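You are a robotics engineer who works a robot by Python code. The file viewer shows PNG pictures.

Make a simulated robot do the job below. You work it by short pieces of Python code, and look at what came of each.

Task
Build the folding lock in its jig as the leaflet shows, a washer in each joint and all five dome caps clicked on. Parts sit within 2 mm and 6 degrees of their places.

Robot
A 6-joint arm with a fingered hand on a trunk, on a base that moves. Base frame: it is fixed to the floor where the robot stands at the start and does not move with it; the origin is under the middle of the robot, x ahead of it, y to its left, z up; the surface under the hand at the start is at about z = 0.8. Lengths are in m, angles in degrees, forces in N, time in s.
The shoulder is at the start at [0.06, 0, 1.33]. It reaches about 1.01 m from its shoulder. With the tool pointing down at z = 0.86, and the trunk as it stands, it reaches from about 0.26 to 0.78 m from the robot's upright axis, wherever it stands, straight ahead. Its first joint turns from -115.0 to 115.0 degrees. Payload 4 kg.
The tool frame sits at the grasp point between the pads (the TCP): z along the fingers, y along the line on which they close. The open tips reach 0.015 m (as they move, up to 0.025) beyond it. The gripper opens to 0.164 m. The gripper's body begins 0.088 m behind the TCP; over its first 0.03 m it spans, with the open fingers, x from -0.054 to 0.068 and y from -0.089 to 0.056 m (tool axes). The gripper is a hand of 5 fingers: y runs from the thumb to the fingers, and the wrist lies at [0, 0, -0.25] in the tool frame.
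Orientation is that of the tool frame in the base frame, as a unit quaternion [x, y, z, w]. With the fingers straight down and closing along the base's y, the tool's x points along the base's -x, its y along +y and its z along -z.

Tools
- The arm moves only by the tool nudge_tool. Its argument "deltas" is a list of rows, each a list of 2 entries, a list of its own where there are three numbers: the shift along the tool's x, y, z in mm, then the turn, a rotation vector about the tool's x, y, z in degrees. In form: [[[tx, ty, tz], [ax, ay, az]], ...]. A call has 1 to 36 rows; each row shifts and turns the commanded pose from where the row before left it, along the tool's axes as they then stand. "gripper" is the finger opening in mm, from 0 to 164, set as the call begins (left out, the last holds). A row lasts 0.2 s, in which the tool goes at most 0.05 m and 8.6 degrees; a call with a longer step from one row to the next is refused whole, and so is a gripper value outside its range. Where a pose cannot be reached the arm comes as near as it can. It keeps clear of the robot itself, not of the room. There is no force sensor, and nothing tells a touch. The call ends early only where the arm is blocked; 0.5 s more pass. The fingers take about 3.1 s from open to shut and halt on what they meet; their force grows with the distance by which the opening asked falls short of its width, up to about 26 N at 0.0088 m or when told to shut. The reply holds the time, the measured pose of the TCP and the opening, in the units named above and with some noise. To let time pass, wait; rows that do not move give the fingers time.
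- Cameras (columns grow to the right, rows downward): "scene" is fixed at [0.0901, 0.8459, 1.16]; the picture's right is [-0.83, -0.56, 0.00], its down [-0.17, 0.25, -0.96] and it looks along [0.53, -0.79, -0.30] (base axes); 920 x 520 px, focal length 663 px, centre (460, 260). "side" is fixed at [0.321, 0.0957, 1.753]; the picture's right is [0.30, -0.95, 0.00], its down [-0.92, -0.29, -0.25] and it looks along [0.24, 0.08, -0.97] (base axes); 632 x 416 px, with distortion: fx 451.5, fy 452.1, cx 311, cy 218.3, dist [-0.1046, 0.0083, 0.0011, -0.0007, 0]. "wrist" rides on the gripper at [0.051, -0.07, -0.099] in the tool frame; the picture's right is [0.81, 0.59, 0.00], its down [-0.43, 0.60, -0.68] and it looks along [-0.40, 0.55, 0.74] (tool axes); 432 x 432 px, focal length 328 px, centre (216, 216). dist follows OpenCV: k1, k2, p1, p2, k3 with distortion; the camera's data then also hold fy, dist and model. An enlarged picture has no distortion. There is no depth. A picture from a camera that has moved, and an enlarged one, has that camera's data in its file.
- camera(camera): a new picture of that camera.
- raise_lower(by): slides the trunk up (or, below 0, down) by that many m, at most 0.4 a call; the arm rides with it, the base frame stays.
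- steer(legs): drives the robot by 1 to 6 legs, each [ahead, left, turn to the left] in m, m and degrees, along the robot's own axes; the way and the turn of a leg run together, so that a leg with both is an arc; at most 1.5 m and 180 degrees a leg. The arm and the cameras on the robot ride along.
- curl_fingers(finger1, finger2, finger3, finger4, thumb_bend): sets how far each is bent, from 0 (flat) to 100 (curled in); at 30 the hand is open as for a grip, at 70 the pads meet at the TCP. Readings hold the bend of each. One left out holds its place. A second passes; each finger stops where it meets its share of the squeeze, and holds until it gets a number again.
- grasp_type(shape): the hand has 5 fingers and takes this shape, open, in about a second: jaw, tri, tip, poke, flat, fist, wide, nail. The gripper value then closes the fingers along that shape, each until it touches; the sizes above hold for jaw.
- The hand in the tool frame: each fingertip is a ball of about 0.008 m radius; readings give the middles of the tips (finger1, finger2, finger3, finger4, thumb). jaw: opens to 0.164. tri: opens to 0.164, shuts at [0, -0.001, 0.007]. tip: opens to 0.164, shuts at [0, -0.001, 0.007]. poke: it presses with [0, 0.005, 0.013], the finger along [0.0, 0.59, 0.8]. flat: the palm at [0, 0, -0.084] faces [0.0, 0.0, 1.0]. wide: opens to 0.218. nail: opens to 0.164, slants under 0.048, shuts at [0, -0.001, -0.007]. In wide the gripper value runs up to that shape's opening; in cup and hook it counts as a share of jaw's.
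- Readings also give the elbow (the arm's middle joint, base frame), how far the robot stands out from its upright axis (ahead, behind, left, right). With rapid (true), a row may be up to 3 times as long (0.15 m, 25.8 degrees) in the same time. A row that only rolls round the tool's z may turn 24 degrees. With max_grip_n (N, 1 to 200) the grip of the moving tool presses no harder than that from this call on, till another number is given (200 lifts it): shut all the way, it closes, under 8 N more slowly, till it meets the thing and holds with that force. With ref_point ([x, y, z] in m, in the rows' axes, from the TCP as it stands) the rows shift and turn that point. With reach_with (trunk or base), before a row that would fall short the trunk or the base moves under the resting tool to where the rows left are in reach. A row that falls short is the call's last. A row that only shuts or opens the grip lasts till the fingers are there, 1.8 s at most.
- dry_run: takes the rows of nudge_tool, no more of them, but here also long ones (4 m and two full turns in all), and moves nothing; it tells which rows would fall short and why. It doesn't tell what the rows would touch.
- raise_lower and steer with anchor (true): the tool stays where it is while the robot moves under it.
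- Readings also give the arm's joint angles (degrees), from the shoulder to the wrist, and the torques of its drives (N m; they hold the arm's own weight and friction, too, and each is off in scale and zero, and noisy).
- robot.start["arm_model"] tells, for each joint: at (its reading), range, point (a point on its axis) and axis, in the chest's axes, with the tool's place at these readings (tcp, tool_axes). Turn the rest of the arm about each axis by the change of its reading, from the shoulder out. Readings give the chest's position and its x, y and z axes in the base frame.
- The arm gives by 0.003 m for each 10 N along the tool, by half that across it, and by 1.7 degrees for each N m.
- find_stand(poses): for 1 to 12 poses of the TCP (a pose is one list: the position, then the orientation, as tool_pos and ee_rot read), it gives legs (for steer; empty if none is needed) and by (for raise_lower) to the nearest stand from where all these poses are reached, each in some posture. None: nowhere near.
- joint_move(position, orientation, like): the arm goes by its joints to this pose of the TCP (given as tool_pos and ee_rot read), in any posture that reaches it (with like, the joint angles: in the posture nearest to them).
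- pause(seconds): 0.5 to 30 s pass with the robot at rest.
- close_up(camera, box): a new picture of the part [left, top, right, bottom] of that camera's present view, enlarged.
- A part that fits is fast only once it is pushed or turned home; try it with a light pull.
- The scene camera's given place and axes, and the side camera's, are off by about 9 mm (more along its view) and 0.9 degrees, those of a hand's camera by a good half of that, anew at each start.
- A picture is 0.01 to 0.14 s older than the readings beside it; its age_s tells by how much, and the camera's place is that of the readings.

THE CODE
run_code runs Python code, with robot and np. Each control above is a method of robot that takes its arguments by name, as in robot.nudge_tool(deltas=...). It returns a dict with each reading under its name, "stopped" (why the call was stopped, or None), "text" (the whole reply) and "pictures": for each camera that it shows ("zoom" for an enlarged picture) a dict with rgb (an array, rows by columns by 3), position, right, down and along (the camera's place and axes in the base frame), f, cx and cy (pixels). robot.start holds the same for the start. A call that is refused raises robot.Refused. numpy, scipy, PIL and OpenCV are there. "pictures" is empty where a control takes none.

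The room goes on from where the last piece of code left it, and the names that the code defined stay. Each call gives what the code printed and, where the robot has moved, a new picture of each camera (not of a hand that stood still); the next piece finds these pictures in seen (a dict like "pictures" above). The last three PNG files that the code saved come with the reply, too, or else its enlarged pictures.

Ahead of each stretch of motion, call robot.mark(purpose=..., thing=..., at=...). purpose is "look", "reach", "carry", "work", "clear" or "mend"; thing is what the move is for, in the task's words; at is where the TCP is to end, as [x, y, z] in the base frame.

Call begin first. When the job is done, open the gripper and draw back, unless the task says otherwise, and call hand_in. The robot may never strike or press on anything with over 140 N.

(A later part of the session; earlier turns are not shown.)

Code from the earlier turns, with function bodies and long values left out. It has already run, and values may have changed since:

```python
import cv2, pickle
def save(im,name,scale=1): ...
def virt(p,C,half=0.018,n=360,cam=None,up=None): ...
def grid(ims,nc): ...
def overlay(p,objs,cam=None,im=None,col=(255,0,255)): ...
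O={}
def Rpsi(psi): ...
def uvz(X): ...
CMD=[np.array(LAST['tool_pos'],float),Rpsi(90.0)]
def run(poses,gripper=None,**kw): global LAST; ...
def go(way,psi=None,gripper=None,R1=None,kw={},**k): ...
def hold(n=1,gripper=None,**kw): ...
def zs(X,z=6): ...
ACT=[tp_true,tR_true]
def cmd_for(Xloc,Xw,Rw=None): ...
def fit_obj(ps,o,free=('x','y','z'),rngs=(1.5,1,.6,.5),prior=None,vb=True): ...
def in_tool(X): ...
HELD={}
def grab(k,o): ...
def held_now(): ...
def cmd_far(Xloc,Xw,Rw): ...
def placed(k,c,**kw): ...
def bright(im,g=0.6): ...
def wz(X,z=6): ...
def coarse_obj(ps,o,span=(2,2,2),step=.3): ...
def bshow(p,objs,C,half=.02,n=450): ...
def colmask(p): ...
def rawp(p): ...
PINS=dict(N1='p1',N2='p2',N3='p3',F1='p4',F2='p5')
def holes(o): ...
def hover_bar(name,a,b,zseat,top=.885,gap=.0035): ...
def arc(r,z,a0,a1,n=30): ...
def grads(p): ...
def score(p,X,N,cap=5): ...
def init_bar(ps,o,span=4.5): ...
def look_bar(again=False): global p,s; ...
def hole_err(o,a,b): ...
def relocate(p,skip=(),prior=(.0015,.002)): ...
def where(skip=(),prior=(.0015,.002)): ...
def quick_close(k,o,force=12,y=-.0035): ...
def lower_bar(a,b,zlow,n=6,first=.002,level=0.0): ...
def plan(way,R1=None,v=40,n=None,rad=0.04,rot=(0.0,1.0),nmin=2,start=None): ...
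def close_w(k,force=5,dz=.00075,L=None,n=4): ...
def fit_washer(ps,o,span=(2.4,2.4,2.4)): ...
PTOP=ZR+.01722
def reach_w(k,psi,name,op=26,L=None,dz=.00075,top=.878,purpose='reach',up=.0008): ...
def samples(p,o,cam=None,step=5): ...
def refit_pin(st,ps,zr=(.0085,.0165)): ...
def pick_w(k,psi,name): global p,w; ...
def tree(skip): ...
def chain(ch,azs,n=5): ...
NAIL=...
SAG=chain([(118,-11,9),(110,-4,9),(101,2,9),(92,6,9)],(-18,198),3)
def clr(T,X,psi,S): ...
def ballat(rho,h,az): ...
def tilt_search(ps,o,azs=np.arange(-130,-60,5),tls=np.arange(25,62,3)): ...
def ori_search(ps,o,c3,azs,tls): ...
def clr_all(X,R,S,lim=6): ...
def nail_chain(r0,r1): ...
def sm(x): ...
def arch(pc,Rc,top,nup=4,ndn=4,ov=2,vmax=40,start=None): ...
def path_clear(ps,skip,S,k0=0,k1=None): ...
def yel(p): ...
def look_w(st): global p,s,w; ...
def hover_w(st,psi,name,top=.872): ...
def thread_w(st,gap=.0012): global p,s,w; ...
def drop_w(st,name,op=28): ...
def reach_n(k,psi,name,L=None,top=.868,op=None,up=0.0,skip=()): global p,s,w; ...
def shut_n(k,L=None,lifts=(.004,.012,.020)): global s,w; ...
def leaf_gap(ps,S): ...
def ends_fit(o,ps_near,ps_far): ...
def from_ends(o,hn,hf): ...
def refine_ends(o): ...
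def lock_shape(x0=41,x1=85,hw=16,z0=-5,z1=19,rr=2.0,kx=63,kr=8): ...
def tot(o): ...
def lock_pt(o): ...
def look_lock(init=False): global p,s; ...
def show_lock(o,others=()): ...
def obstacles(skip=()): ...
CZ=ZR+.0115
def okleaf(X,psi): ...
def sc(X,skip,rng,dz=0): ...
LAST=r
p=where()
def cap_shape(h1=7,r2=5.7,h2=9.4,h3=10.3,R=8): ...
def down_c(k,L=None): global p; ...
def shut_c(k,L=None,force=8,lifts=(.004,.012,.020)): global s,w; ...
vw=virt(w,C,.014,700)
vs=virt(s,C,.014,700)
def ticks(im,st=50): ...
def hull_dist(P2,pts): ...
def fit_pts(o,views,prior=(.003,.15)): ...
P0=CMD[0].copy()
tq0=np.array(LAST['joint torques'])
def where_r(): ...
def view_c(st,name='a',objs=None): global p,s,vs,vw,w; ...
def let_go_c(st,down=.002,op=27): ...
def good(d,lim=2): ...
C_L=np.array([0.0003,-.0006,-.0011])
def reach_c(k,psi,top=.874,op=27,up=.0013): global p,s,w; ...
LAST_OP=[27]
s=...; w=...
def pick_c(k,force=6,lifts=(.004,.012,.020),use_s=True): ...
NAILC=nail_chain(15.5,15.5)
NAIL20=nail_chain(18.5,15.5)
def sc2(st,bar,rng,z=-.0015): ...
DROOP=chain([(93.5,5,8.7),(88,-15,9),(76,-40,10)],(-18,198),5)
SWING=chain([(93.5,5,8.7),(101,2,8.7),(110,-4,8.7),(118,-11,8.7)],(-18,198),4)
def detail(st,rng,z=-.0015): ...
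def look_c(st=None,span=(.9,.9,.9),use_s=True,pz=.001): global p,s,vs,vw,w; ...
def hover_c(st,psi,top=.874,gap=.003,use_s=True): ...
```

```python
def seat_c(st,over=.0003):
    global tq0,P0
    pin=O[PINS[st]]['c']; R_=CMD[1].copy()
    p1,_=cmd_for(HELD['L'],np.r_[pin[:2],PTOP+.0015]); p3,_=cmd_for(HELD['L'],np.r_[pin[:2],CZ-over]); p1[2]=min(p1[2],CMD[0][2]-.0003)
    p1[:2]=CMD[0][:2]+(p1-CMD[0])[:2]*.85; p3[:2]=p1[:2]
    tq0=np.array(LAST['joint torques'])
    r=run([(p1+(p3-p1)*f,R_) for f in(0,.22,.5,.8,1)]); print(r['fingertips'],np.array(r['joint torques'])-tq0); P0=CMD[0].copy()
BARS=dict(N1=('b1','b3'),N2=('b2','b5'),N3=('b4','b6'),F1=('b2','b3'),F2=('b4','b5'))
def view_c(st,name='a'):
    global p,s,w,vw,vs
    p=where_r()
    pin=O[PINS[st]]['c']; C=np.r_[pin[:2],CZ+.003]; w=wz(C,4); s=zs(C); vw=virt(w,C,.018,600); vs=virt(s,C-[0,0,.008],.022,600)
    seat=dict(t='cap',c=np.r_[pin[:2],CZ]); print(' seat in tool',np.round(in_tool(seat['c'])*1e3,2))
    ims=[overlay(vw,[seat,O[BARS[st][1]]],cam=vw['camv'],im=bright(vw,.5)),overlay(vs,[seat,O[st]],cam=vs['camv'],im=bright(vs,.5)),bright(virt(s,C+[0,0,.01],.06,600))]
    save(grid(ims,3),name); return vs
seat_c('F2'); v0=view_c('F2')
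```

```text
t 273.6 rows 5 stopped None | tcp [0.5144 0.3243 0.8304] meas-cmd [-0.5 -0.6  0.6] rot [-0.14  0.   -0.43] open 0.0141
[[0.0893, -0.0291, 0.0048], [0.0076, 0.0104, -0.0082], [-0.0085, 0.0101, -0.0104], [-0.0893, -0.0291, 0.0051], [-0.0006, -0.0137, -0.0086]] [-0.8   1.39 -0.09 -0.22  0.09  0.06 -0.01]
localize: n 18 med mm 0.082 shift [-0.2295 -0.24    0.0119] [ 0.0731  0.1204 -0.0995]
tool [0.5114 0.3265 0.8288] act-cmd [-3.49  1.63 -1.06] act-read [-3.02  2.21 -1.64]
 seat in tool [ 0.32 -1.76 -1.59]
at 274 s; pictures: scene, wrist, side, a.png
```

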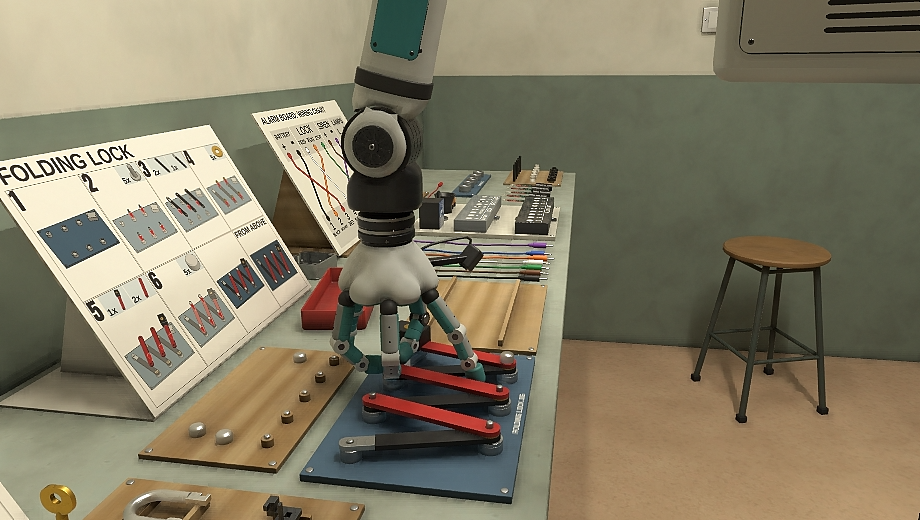

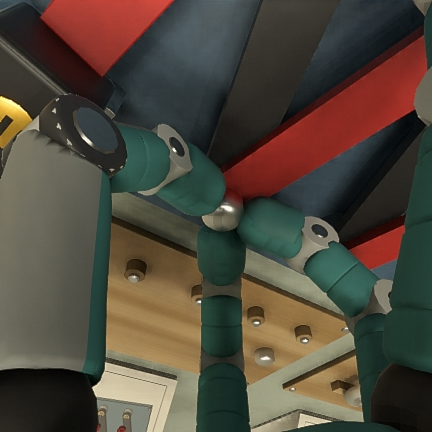

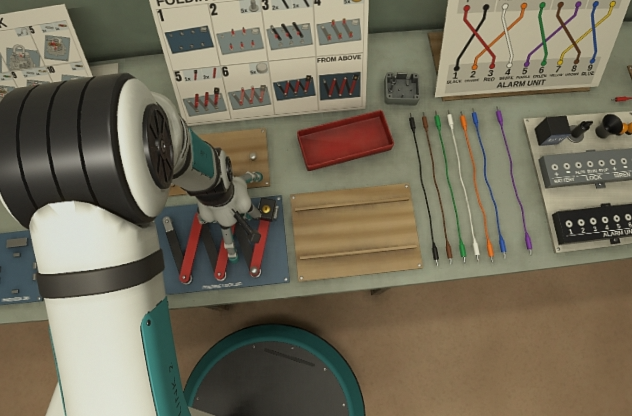

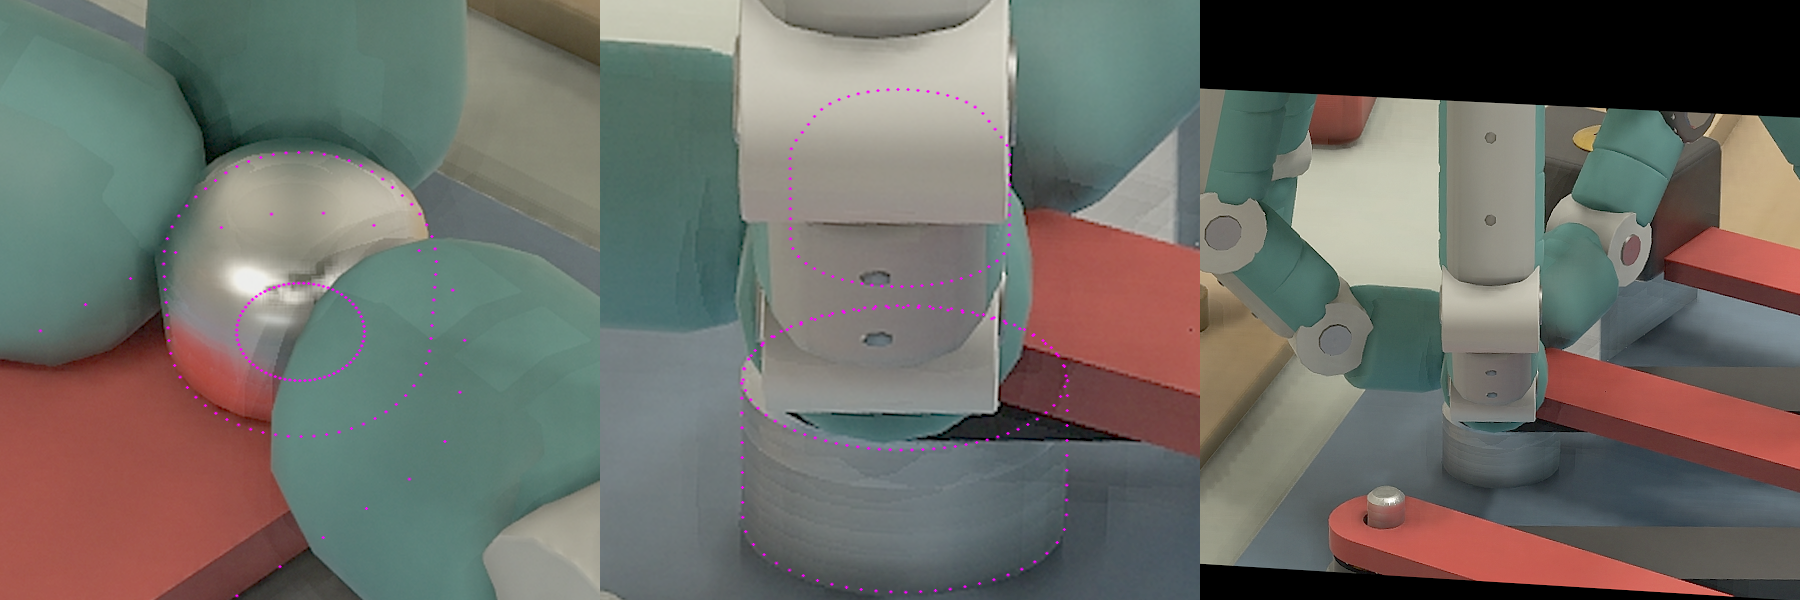

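```python
def press_c(st,d=.008,force=20):
    robot.mark(purpose='work',thing='dome cap',at=(CMD[0]-[0,0,.002]).round(4).tolist())
    r=go([P0-[0,0,d]],n=5,gripper=0,kw=dict(max_grip_n=force)); print(r['fingertips'],np.array(r['joint torques'])-tq0)
press_c('F2'); v1=view_c('F2')
```

```text
t 275.2 rows 5 stopped None | tcp [0.5153 0.3247 0.8288] meas-cmd [ 0.4 -0.2  7. ] rot [ 0.21 -0.1  -0.43] open 0.0147
[[0.0909, -0.0289, 0.0054], [0.0089, 0.0092, -0.0099], [-0.006, 0.0091, -0.0106], [-0.0893, -0.0291, 0.0051], [-0.0002, -0.0124, -0.01]] [ 0.22  4.27  0.29  1.27 -0.01  0.21 -0.12]
localize: n 18 med mm 0.102 shift [-0.2207 -0.1037 -0.0271] [ 0.0105  0.0264 -0.1033]
tool [0.5129 0.3269 0.8271] act-cmd [-2.01  2.05  5.29] act-read [-2.44  2.23 -1.68]
 seat in tool [ 1.81 -2.09 -3.25]
at 276 s; pictures: scene, wrist, side, a.png
```

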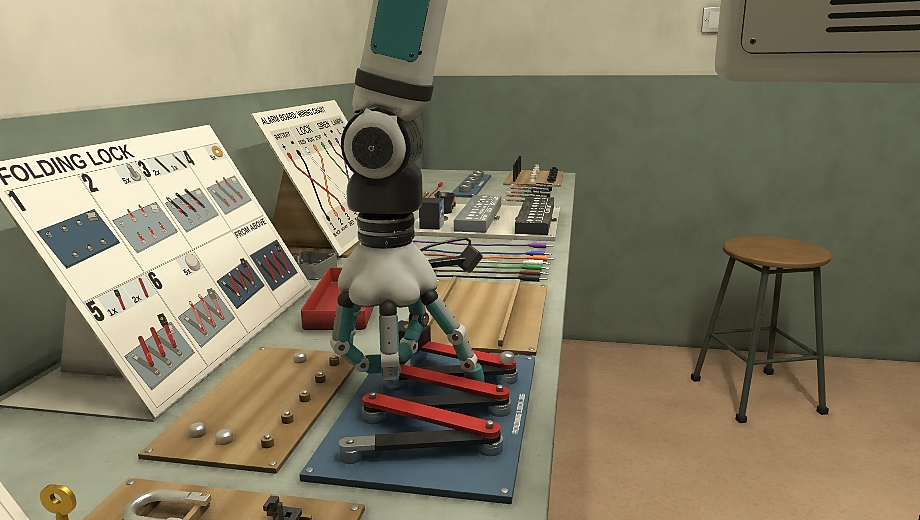

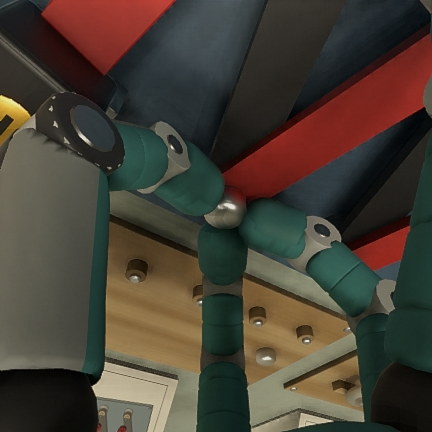

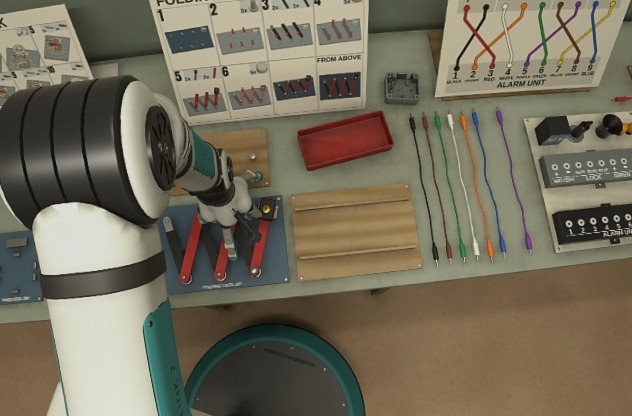

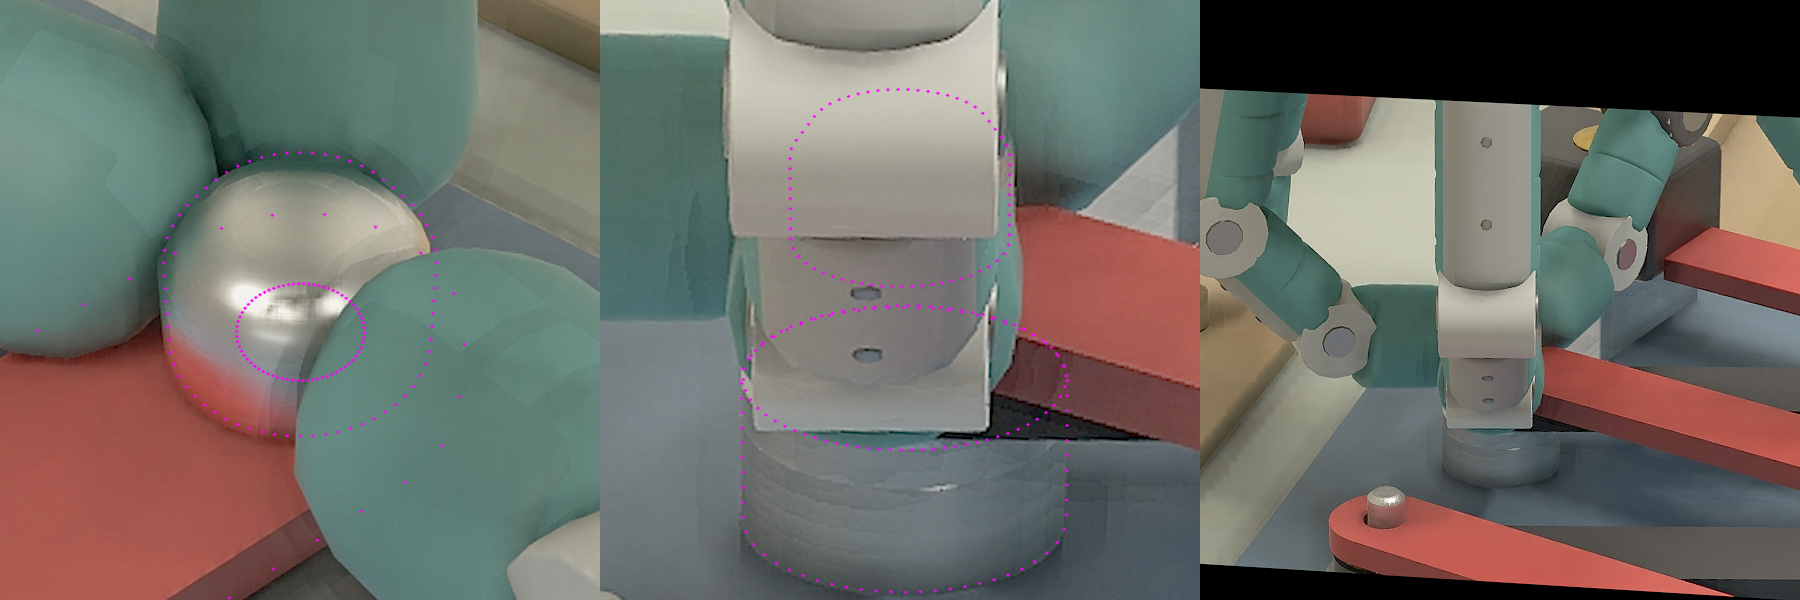

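```python
def pull_c(st,up=.003,ref=None):
    r=go([P0+[0,0,up]],n=4); print(r['fingertips'],np.array(r['joint torques'])-tq0)
    v=view_c(st)
    for b in BARS[st]:
        o=O[b]; hs=holes(o); j=int(np.linalg.norm((hs[1]-O[st]['c'])[:2])<.01)
    if ref is not None:
        a_,b_=bright(ref,.5),bright(v,.5); mix=np.dstack([cv2.cvtColor(a_,cv2.COLOR_RGB2GRAY),cv2.cvtColor(b_,cv2.COLOR_RGB2GRAY),cv2.cvtColor(b_,cv2.COLOR_RGB2GRAY)])
        save(grid([a_,b_,mix],3),'b')
    return v
v2=pull_c('F2',ref=v1)
```

```text
t 277.5 rows 4 stopped None | tcp [0.5134 0.3245 0.8334] meas-cmd [-1.5 -0.4  0.6] rot [-0.02  0.01 -0.43] open 0.0088
[[0.0909, -0.0289, 0.0054], [0.0061, 0.0083, -0.0105], [-0.0039, 0.0046, -0.0134], [-0.0893, -0.0291, 0.0051], [0.0001, -0.0081, -0.0116]] [-0.35 -0.25  0.09 -0.34 -0.05  0.42  0.  ]
localize: n 16 med mm 0.076 shift [ 0.1483 -0.4003 -0.215 ] [ 0.0823  0.0498 -0.0036]
tool [0.5112 0.3266 0.8309] act-cmd [-3.71  1.76 -1.97] act-read [-2.23  2.14 -2.55]
 seat in tool [ 0.12 -1.9   0.5 ]
at 278 s; pictures: scene, wrist, side, a.png, b.png
```

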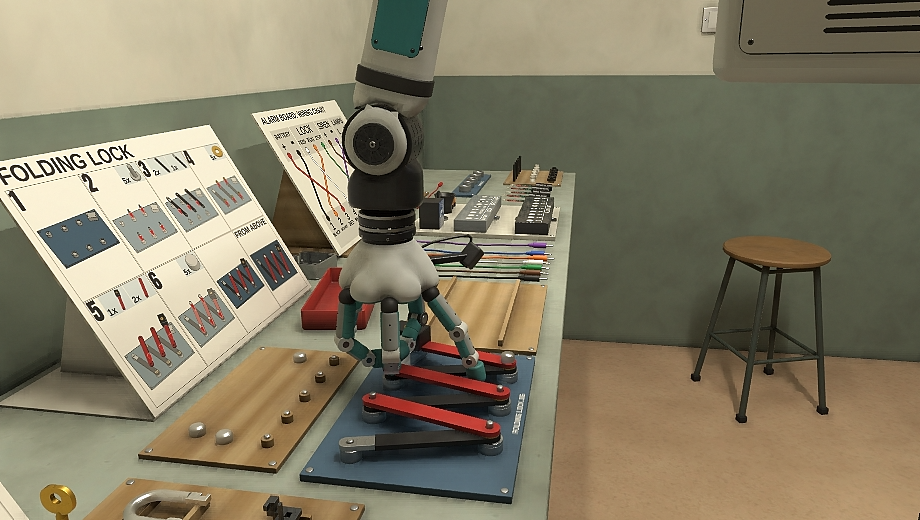

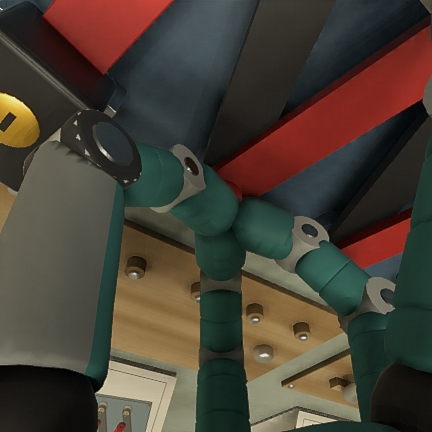

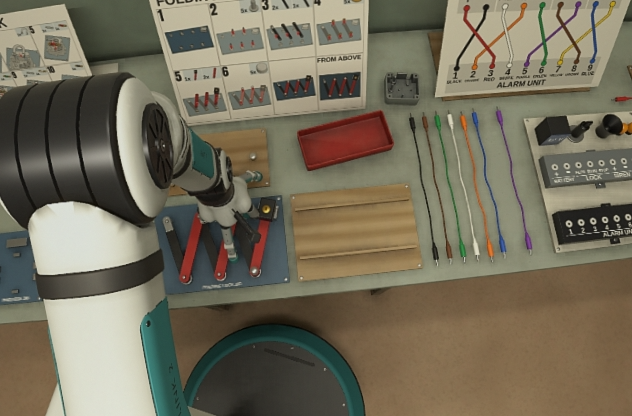

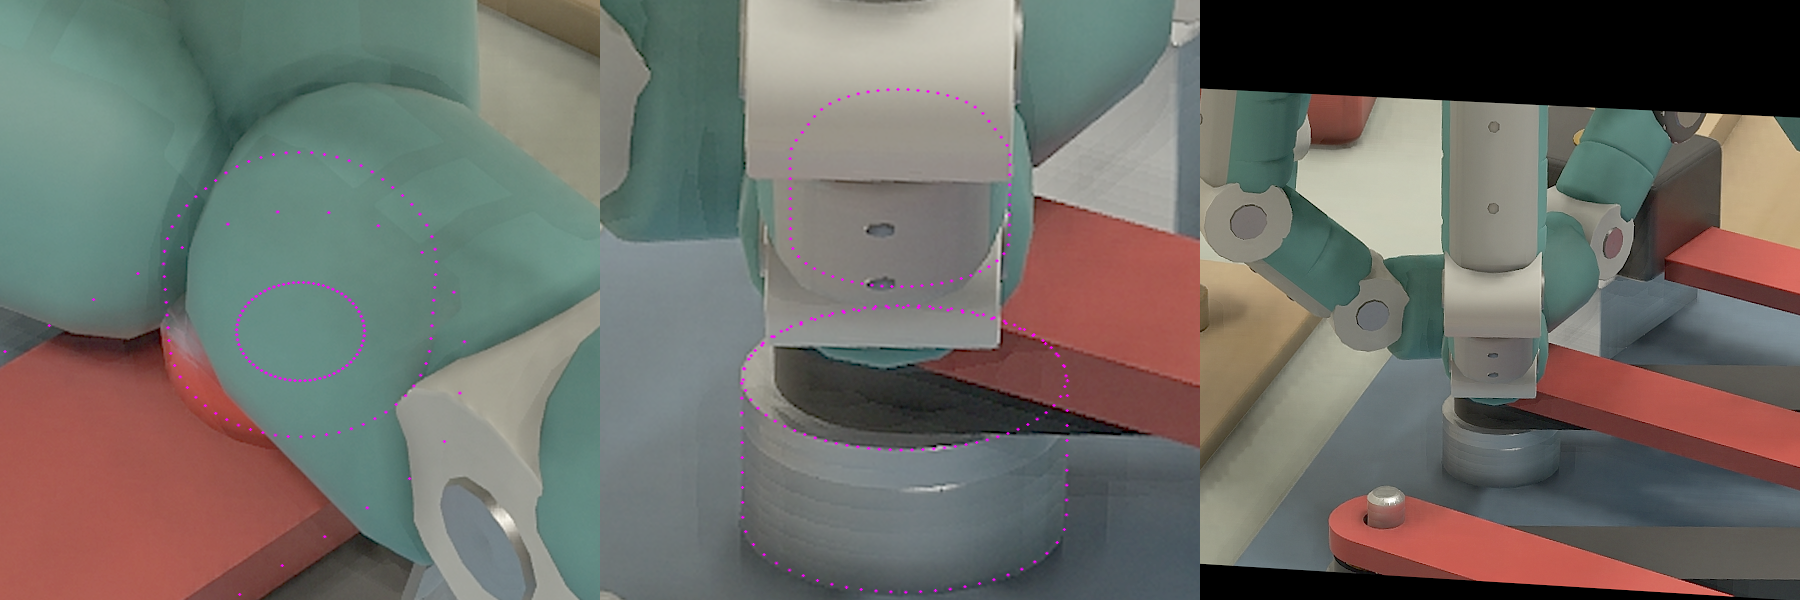

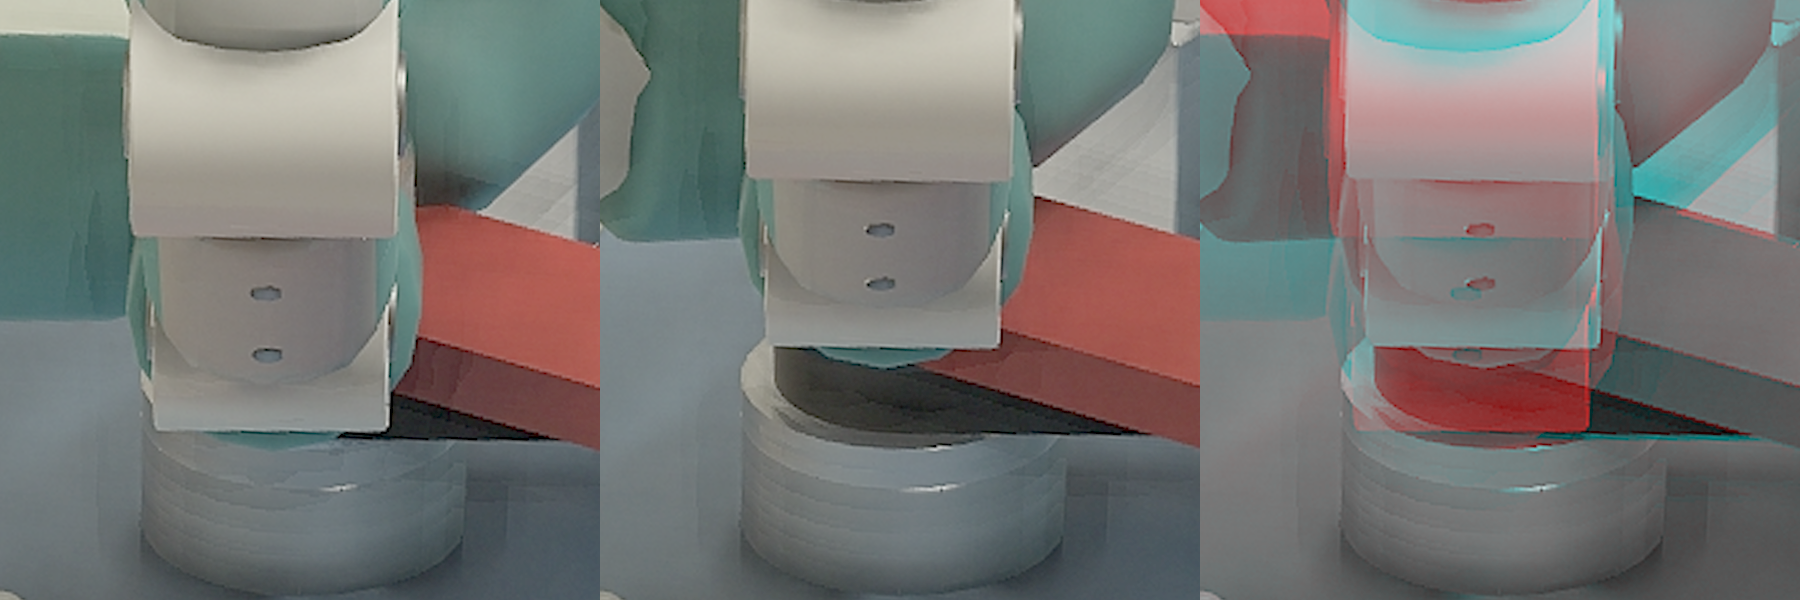

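```python
r=go([CMD[0]-[0,0,.0016]],n=2,gripper=22); print(r['fingertips'])
v1=view_c('F2','c')
o=fit_obj([rawp(w)],dict(t='cap',c=np.r_[O['p5']['c'][:2],CZ+.0003],rx=0,ry=0),free=('x','y'),rngs=(.8,.5,.3)); print(uvz(o['c']-O['F2']['c'])*1e3, in_tool(o['c'])*1e3)
```

```text
t 279.1 rows 2 stopped None | tcp [0.5145 0.3246 0.832 ] meas-cmd [-0.4 -0.3  0.8] rot [-0.02  0.01 -0.43] open 0.0215
[[0.1095, -0.0349, -0.0073], [0.0109, 0.0167, -0.0068], [-0.0115, 0.0158, -0.0079], [-0.113, -0.0367, -0.0114], [0.0005, -0.0188, -0.0075]]
localize: n 22 med mm 0.113 shift [ 0.3531 -0.2919  0.2943] [-0.0233  0.0874  0.0407]
tool [0.5111 0.3267 0.8298] act-cmd [-3.73  1.82 -1.43] act-read [-3.35  2.1  -2.2 ]
 seat in tool [ 0.1  -1.95 -0.55]
fit cap ('x', 'y') moved [-0.36 -0.31] sd [0.03 0.05] [(58, 0.044)]
[-0.2538  0.3906 11.8289] [ 0.4734 -2.2444 -0.8541]
at 279 s; pictures: scene, wrist, side, c.png
```

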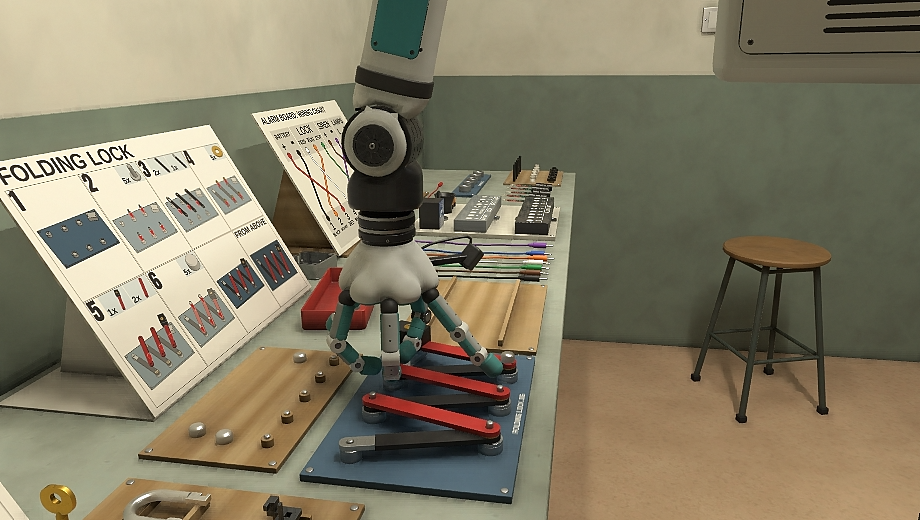

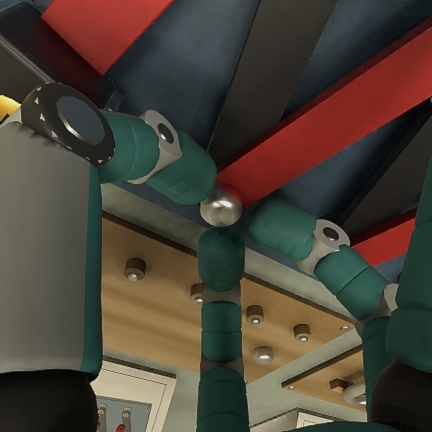

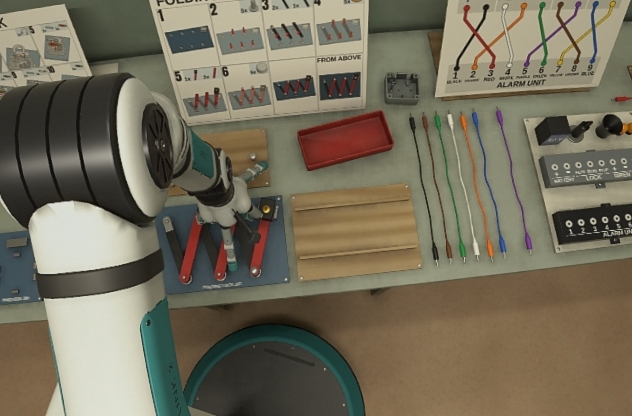

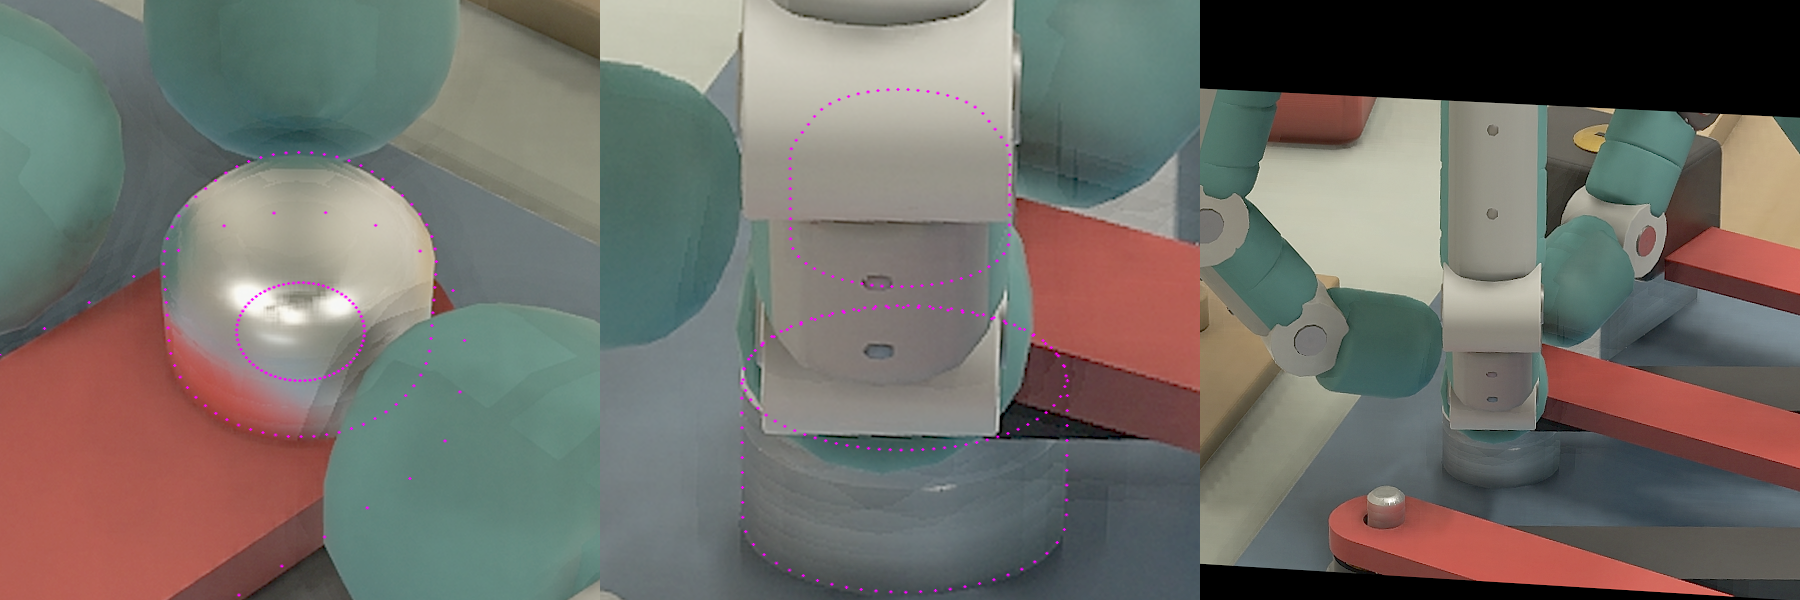

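```python
pc=CMD[0]+CMD[1]@np.array([0,-.0007,.0004])
r=run([(pc,CMD[1].copy())]*3,0,max_grip_n=7); print(r['fingertips'])
P0=CMD[0].copy(); v2=pull_c('F2',up=.0032,ref=v1)
```

```text
t 280.8 rows 3 stopped None | tcp [0.5136 0.3228 0.8329] meas-cmd [-1.3 -1.4  2.1] rot [-0.02  0.01 -0.43] open 0.0095
[[0.0991, -0.0325, -0.0004], [0.0079, 0.0109, -0.0072], [-0.0081, 0.0108, -0.0069], [-0.0998, -0.0328, -0.0001], [-0.0005, -0.0129, -0.0067]]
t 282.1 rows 4 stopped None | tcp [0.5137 0.324  0.8345] meas-cmd [-1.2 -0.2  0.5] rot [-0.02  0.01 -0.43] open 0.0094
[[0.0888, -0.0292, 0.0047], [0.0079, 0.0109, -0.0072], [-0.0068, 0.0114, -0.0067], [-0.1004, -0.0322, 0.0003], [-0.0005, -0.0129, -0.0067]] [-0.84  0.16  0.28 -0.43  0.04  0.08  0.03]
localize: n 19 med mm 0.092 shift [ 0.0906  0.3811 -0.5579] [ 0.0787  0.0672 -0.0573]
tool [0.5114 0.3253 0.8323] act-cmd [-3.47  1.09 -1.69] act-read [-2.25  1.27 -2.16]
 seat in tool [ 0.34 -0.52  1.99]
at 282 s; pictures: scene, wrist, side, a.png, b.png
```

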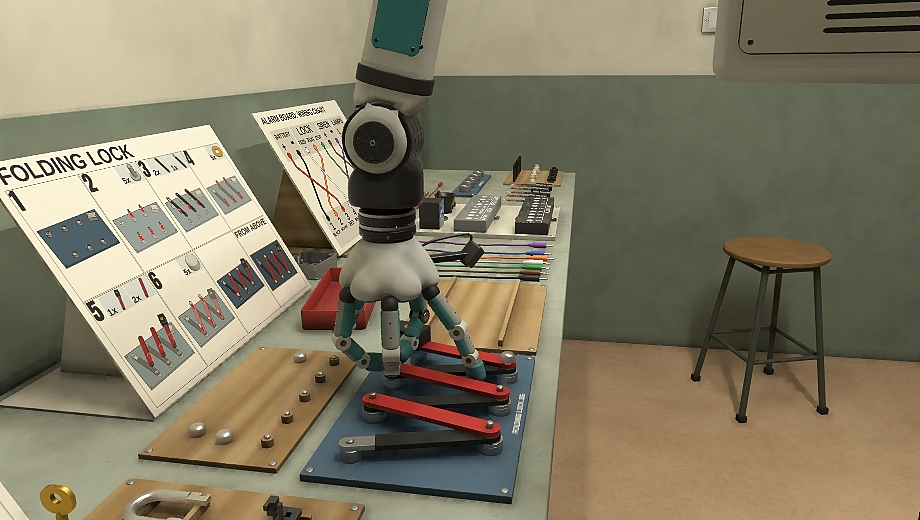

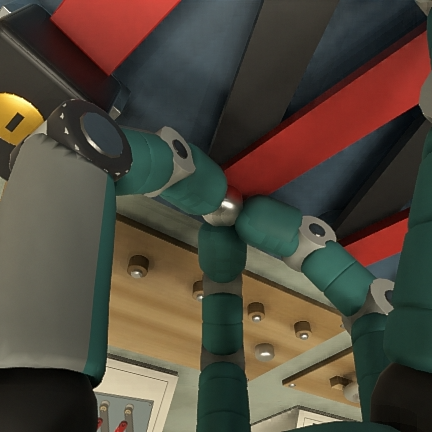

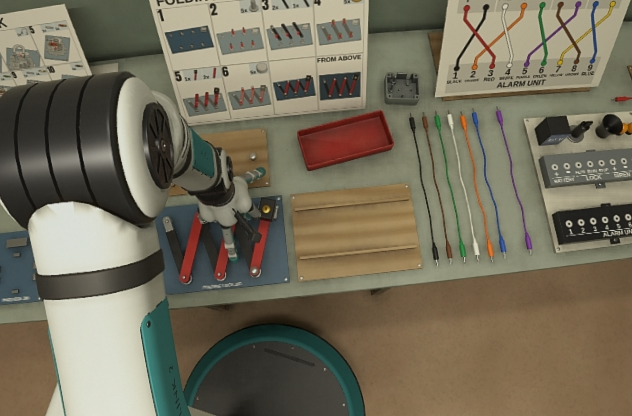

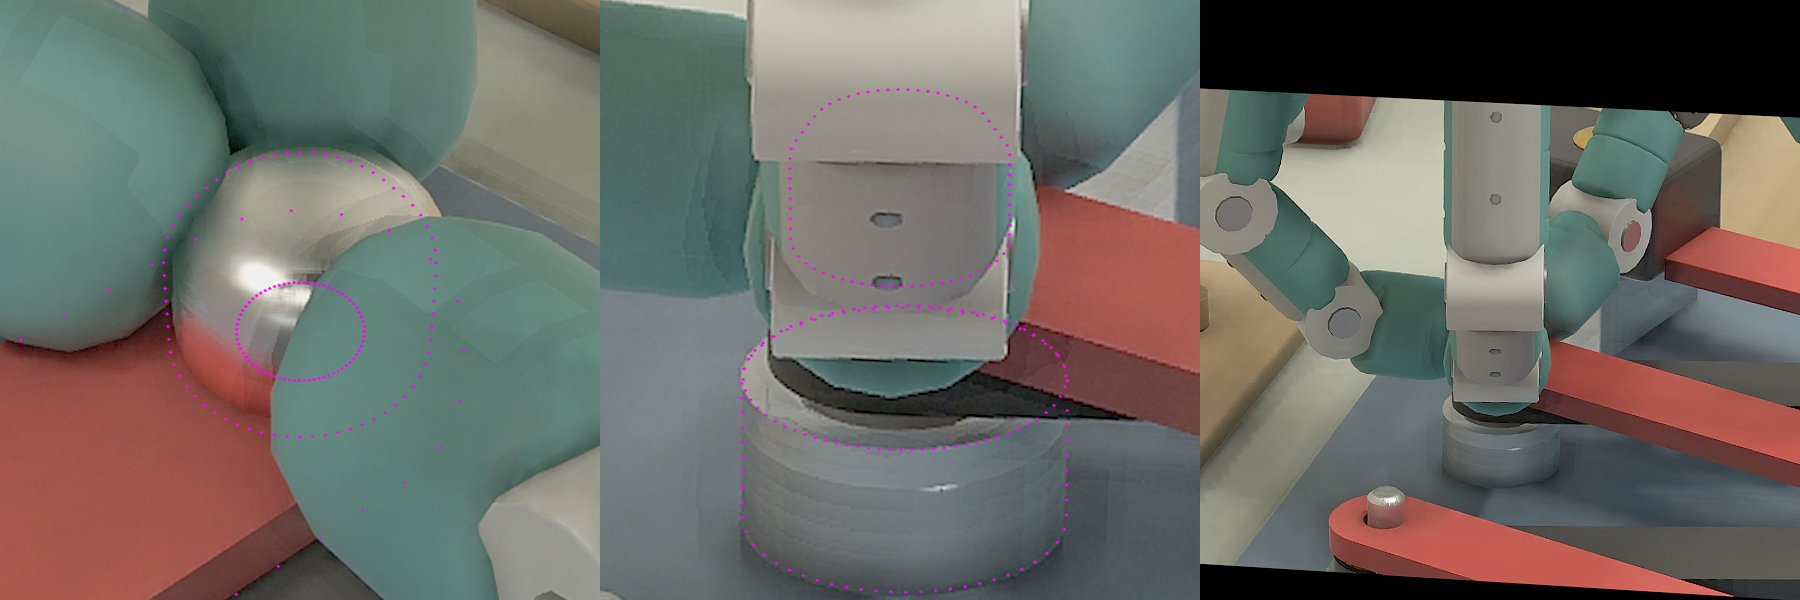

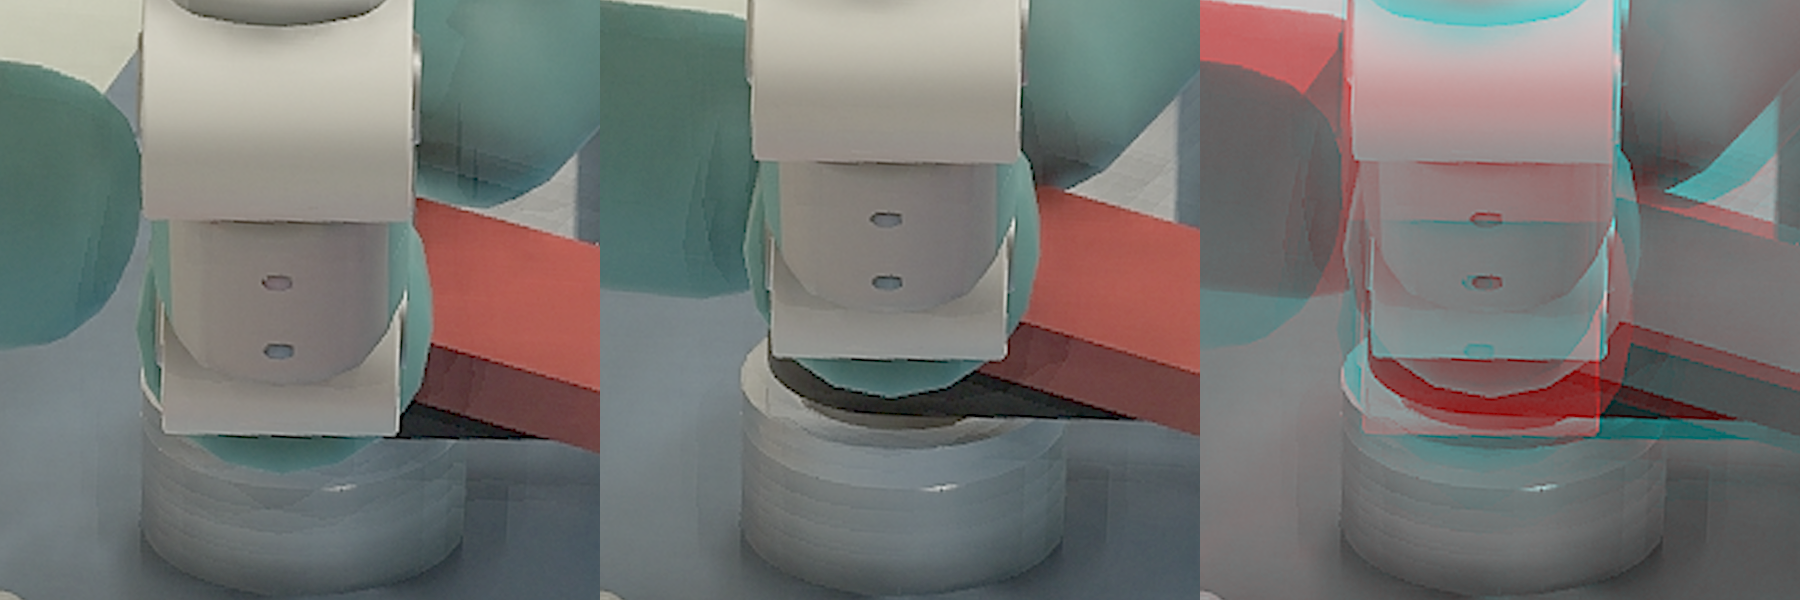

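```python
def let_go_c(st,down=.0025,op=27,use_s=True):
    k=HELD['k']; robot.mark(purpose='clear',thing='dome cap',at=(CMD[0]-[0,0,down]).round(4).tolist())
    r=go([CMD[0]-[0,0,down]],n=1); r=hold(1,gripper=op); LAST_OP[0]=op; print(r['fingertips'])
    placed(k,np.r_[O[PINS[st]]['c'][:2],CZ+.0003]); O[PINS[st]]['held']=True
    p=where(skip=(k,)); w=wz(O[k]['c']+[0,0,.003],5); s=zs(O[k]['c'])
    o=fit_obj([colmask(w)]+([colmask(s)] if use_s else []),O[k],free=('x','y','z','rx','ry'),rngs=(1,.7,.5,.3),prior=dict(x=.001,y=.001,z=.001 if use_s else .0002,rx=.05,ry=.05))
    print(' cap off ring',np.round(uvz(o['c']-O[st]['c'])[:2]*1e3,2),'over bar',round((o['c'][2]-CZ)*1e3,2),'tilt',np.degrees([o['rx'],o['ry']]).round(1)); O[k]['c']=o['c']
    return [bshow(q,[o,O[st]],o['c']-[0,0,.004],n=432,half=.022) for q in(w,s)]
a_=let_go_c('F2',op=22,use_s=False); save(grid(a_,2),'b')
print(good(sc(O['c5']['c']-[0,0,.0015],('c5',),range(60,100,2)),0))
def reach_c(k,psi,top=.874,op=27,up=.0013,k0=1,use_s=True,rot=(.1,.95)):
    global p,w,s
    pc,Rc=cmd_far(C_L,O[k]['c']+[0,0,up],Rpsi(psi))
    robot.mark(purpose='reach',thing='dome cap',at=pc.round(4).tolist())
    a=CMD[0].copy(); a[2]=top; b=pc.copy(); b[2]=top; m=pc+[0,0,.012]
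    ps=plan([a,b,m],Rc,v=40,rad=.022,rot=rot); ps=ps[:-1]+[(m-[0,0,.002],Rc),(pc+[0,0,.003],Rc),(pc,Rc)]
    sk=(k,)+tuple(q for q in O if O[q]['t']=='cap' and np.linalg.norm(O[q]['c']-ACT[0])<.01)
    c1_,c2_=path_clear(ps,sk,NAIL,k0),leaf_gap(ps,NAIL); print('path',len(ps),c1_,c2_); assert c1_[0]>2 and c2_>2
    r=run(ps,op if op!=LAST_OP[0] else None); LAST_OP[0]=op; print(r['fingertips'],r['joint torques']); p=where(); w=wz(O[k]['c']+[0,0,.004],5); s=zs(O[k]['c'])
    o=fit_obj([colmask(w)]+([colmask(s)] if use_s else []),O[k],free=('x','y'),rngs=(.8,.5,.4),prior=dict(x=.0005,y=.0005)); O[k]['c']=o['c']
    print('in tool',in_tool(O[k]['c'])*1e3)
    return [bshow(q,[O[k]],O[k]['c']+[0,0,.004],n=432) for q in(w,s)]
```

```text
t 282.5 rows 1 stopped None | tcp [0.5143 0.3234 0.8331] meas-cmd [-0.6 -0.8  1.6] rot [-0.02  0.01 -0.43] open 0.0095
t 284.0 rows 1 stopped None | tcp [0.5139 0.3235 0.8328] meas-cmd [-1.  -0.7  1.3] rot [-0.14  0.   -0.43] open 0.0216
[[0.109, -0.0359, -0.0085], [0.0107, 0.0156, -0.0067], [-0.0114, 0.0148, -0.0073], [-0.109, -0.035, -0.0068], [0.0, -0.0194, -0.0073]]
localize: n 22 med mm 0.09 shift [-0.0275 -0.1567 -0.4026] [0.1067 0.0302 0.0116]
tool [0.5117 0.3265 0.8298] act-cmd [-3.17  2.28 -1.72] rot [-0.03  0.03 -0.42] act-read [-2.15  2.96 -3.  ]
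fit cap ('x', 'y', 'z', 'rx', 'ry') moved [ 0.24  0.17 -0.01  0.17 -1.12] sd [0.11 0.2  0.16 1.62 1.09] [(48, 0.023)]
 cap off ring [0.49 0.6 ] over bar 0.29 tilt [ 0.2 -1.1]
{66: (1, 9), 68: (4, 8), 70: (5, 6), 72: (3, 4), 74: (2, 3), 76: (2, 2), 78: (2, 3), 80: (4, 4), 82: (6, 6), 84: (7, 8), 86: (5, 5), 88: (2, 3), 90: (0, 1)}
at 284 s; pictures: scene, wrist, side, b.png
```

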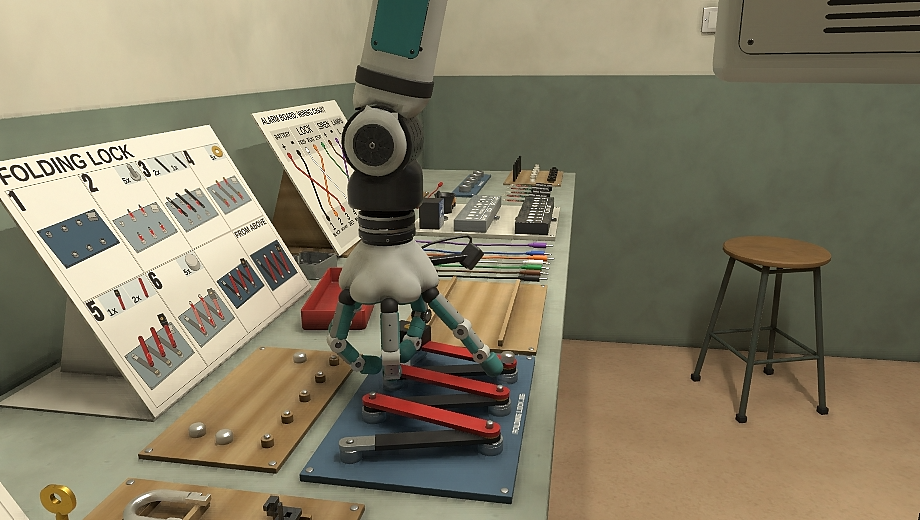

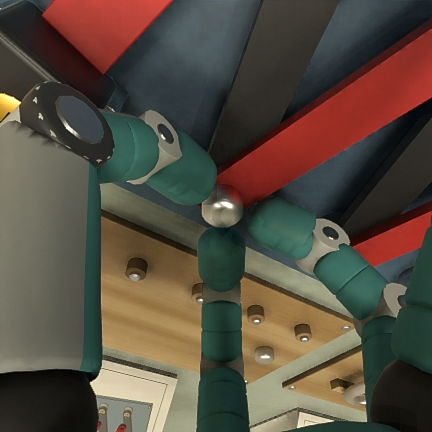

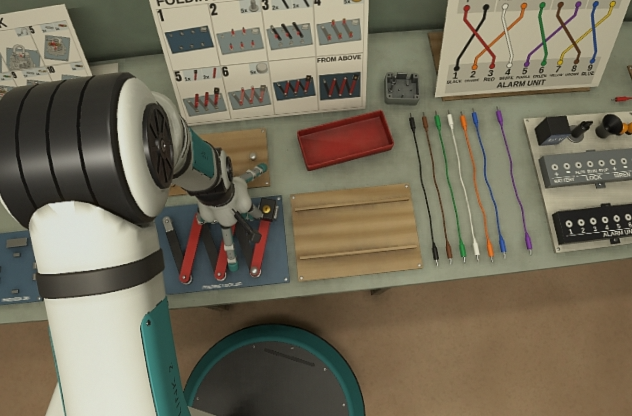

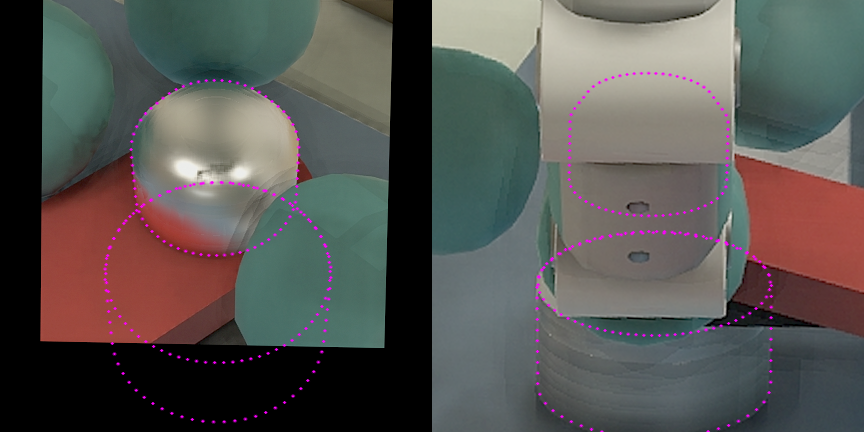

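```python
save(grid(reach_c('c5',84,top=.878,op=25.5,k0=2,use_s=False),2),'a')
```

```text
path 11 (np.float64(5.4), 'b5') 6.7
t 286.6 rows 11 stopped None | tcp [0.652  0.3306 0.8071] meas-cmd [-2.2 -1.7  0.8] rot [-0.08  0.26 -0.42] open 0.0245
[[0.1126, -0.0373, -0.011], [0.0124, 0.0173, -0.0071], [-0.0119, 0.0157, -0.0066], [-0.1132, -0.0364, -0.0115], [-0.0001, -0.0201, -0.0074]] [-0.87, -26.61, 0.91, -5.67, -0.03, -0.04, 0.03]
localize: n 8 med mm 0.097 shift [-0.2041 -0.2671  0.0759] [ 0.0799 -0.0456  0.037 ]
tool [0.6515 0.3335 0.8046] act-cmd [-2.72  1.23 -1.74] rot [ 0.    0.22 -0.38] act-read [-0.5   2.93 -2.51]
fit cap ('x', 'y') moved [ 0.21 -0.37] sd [0.05 0.06] [(23, 0.105)]
in tool [-0.0687 -0.4406 -0.3255]
at 287 s; pictures: scene, wrist, side, a.png
```

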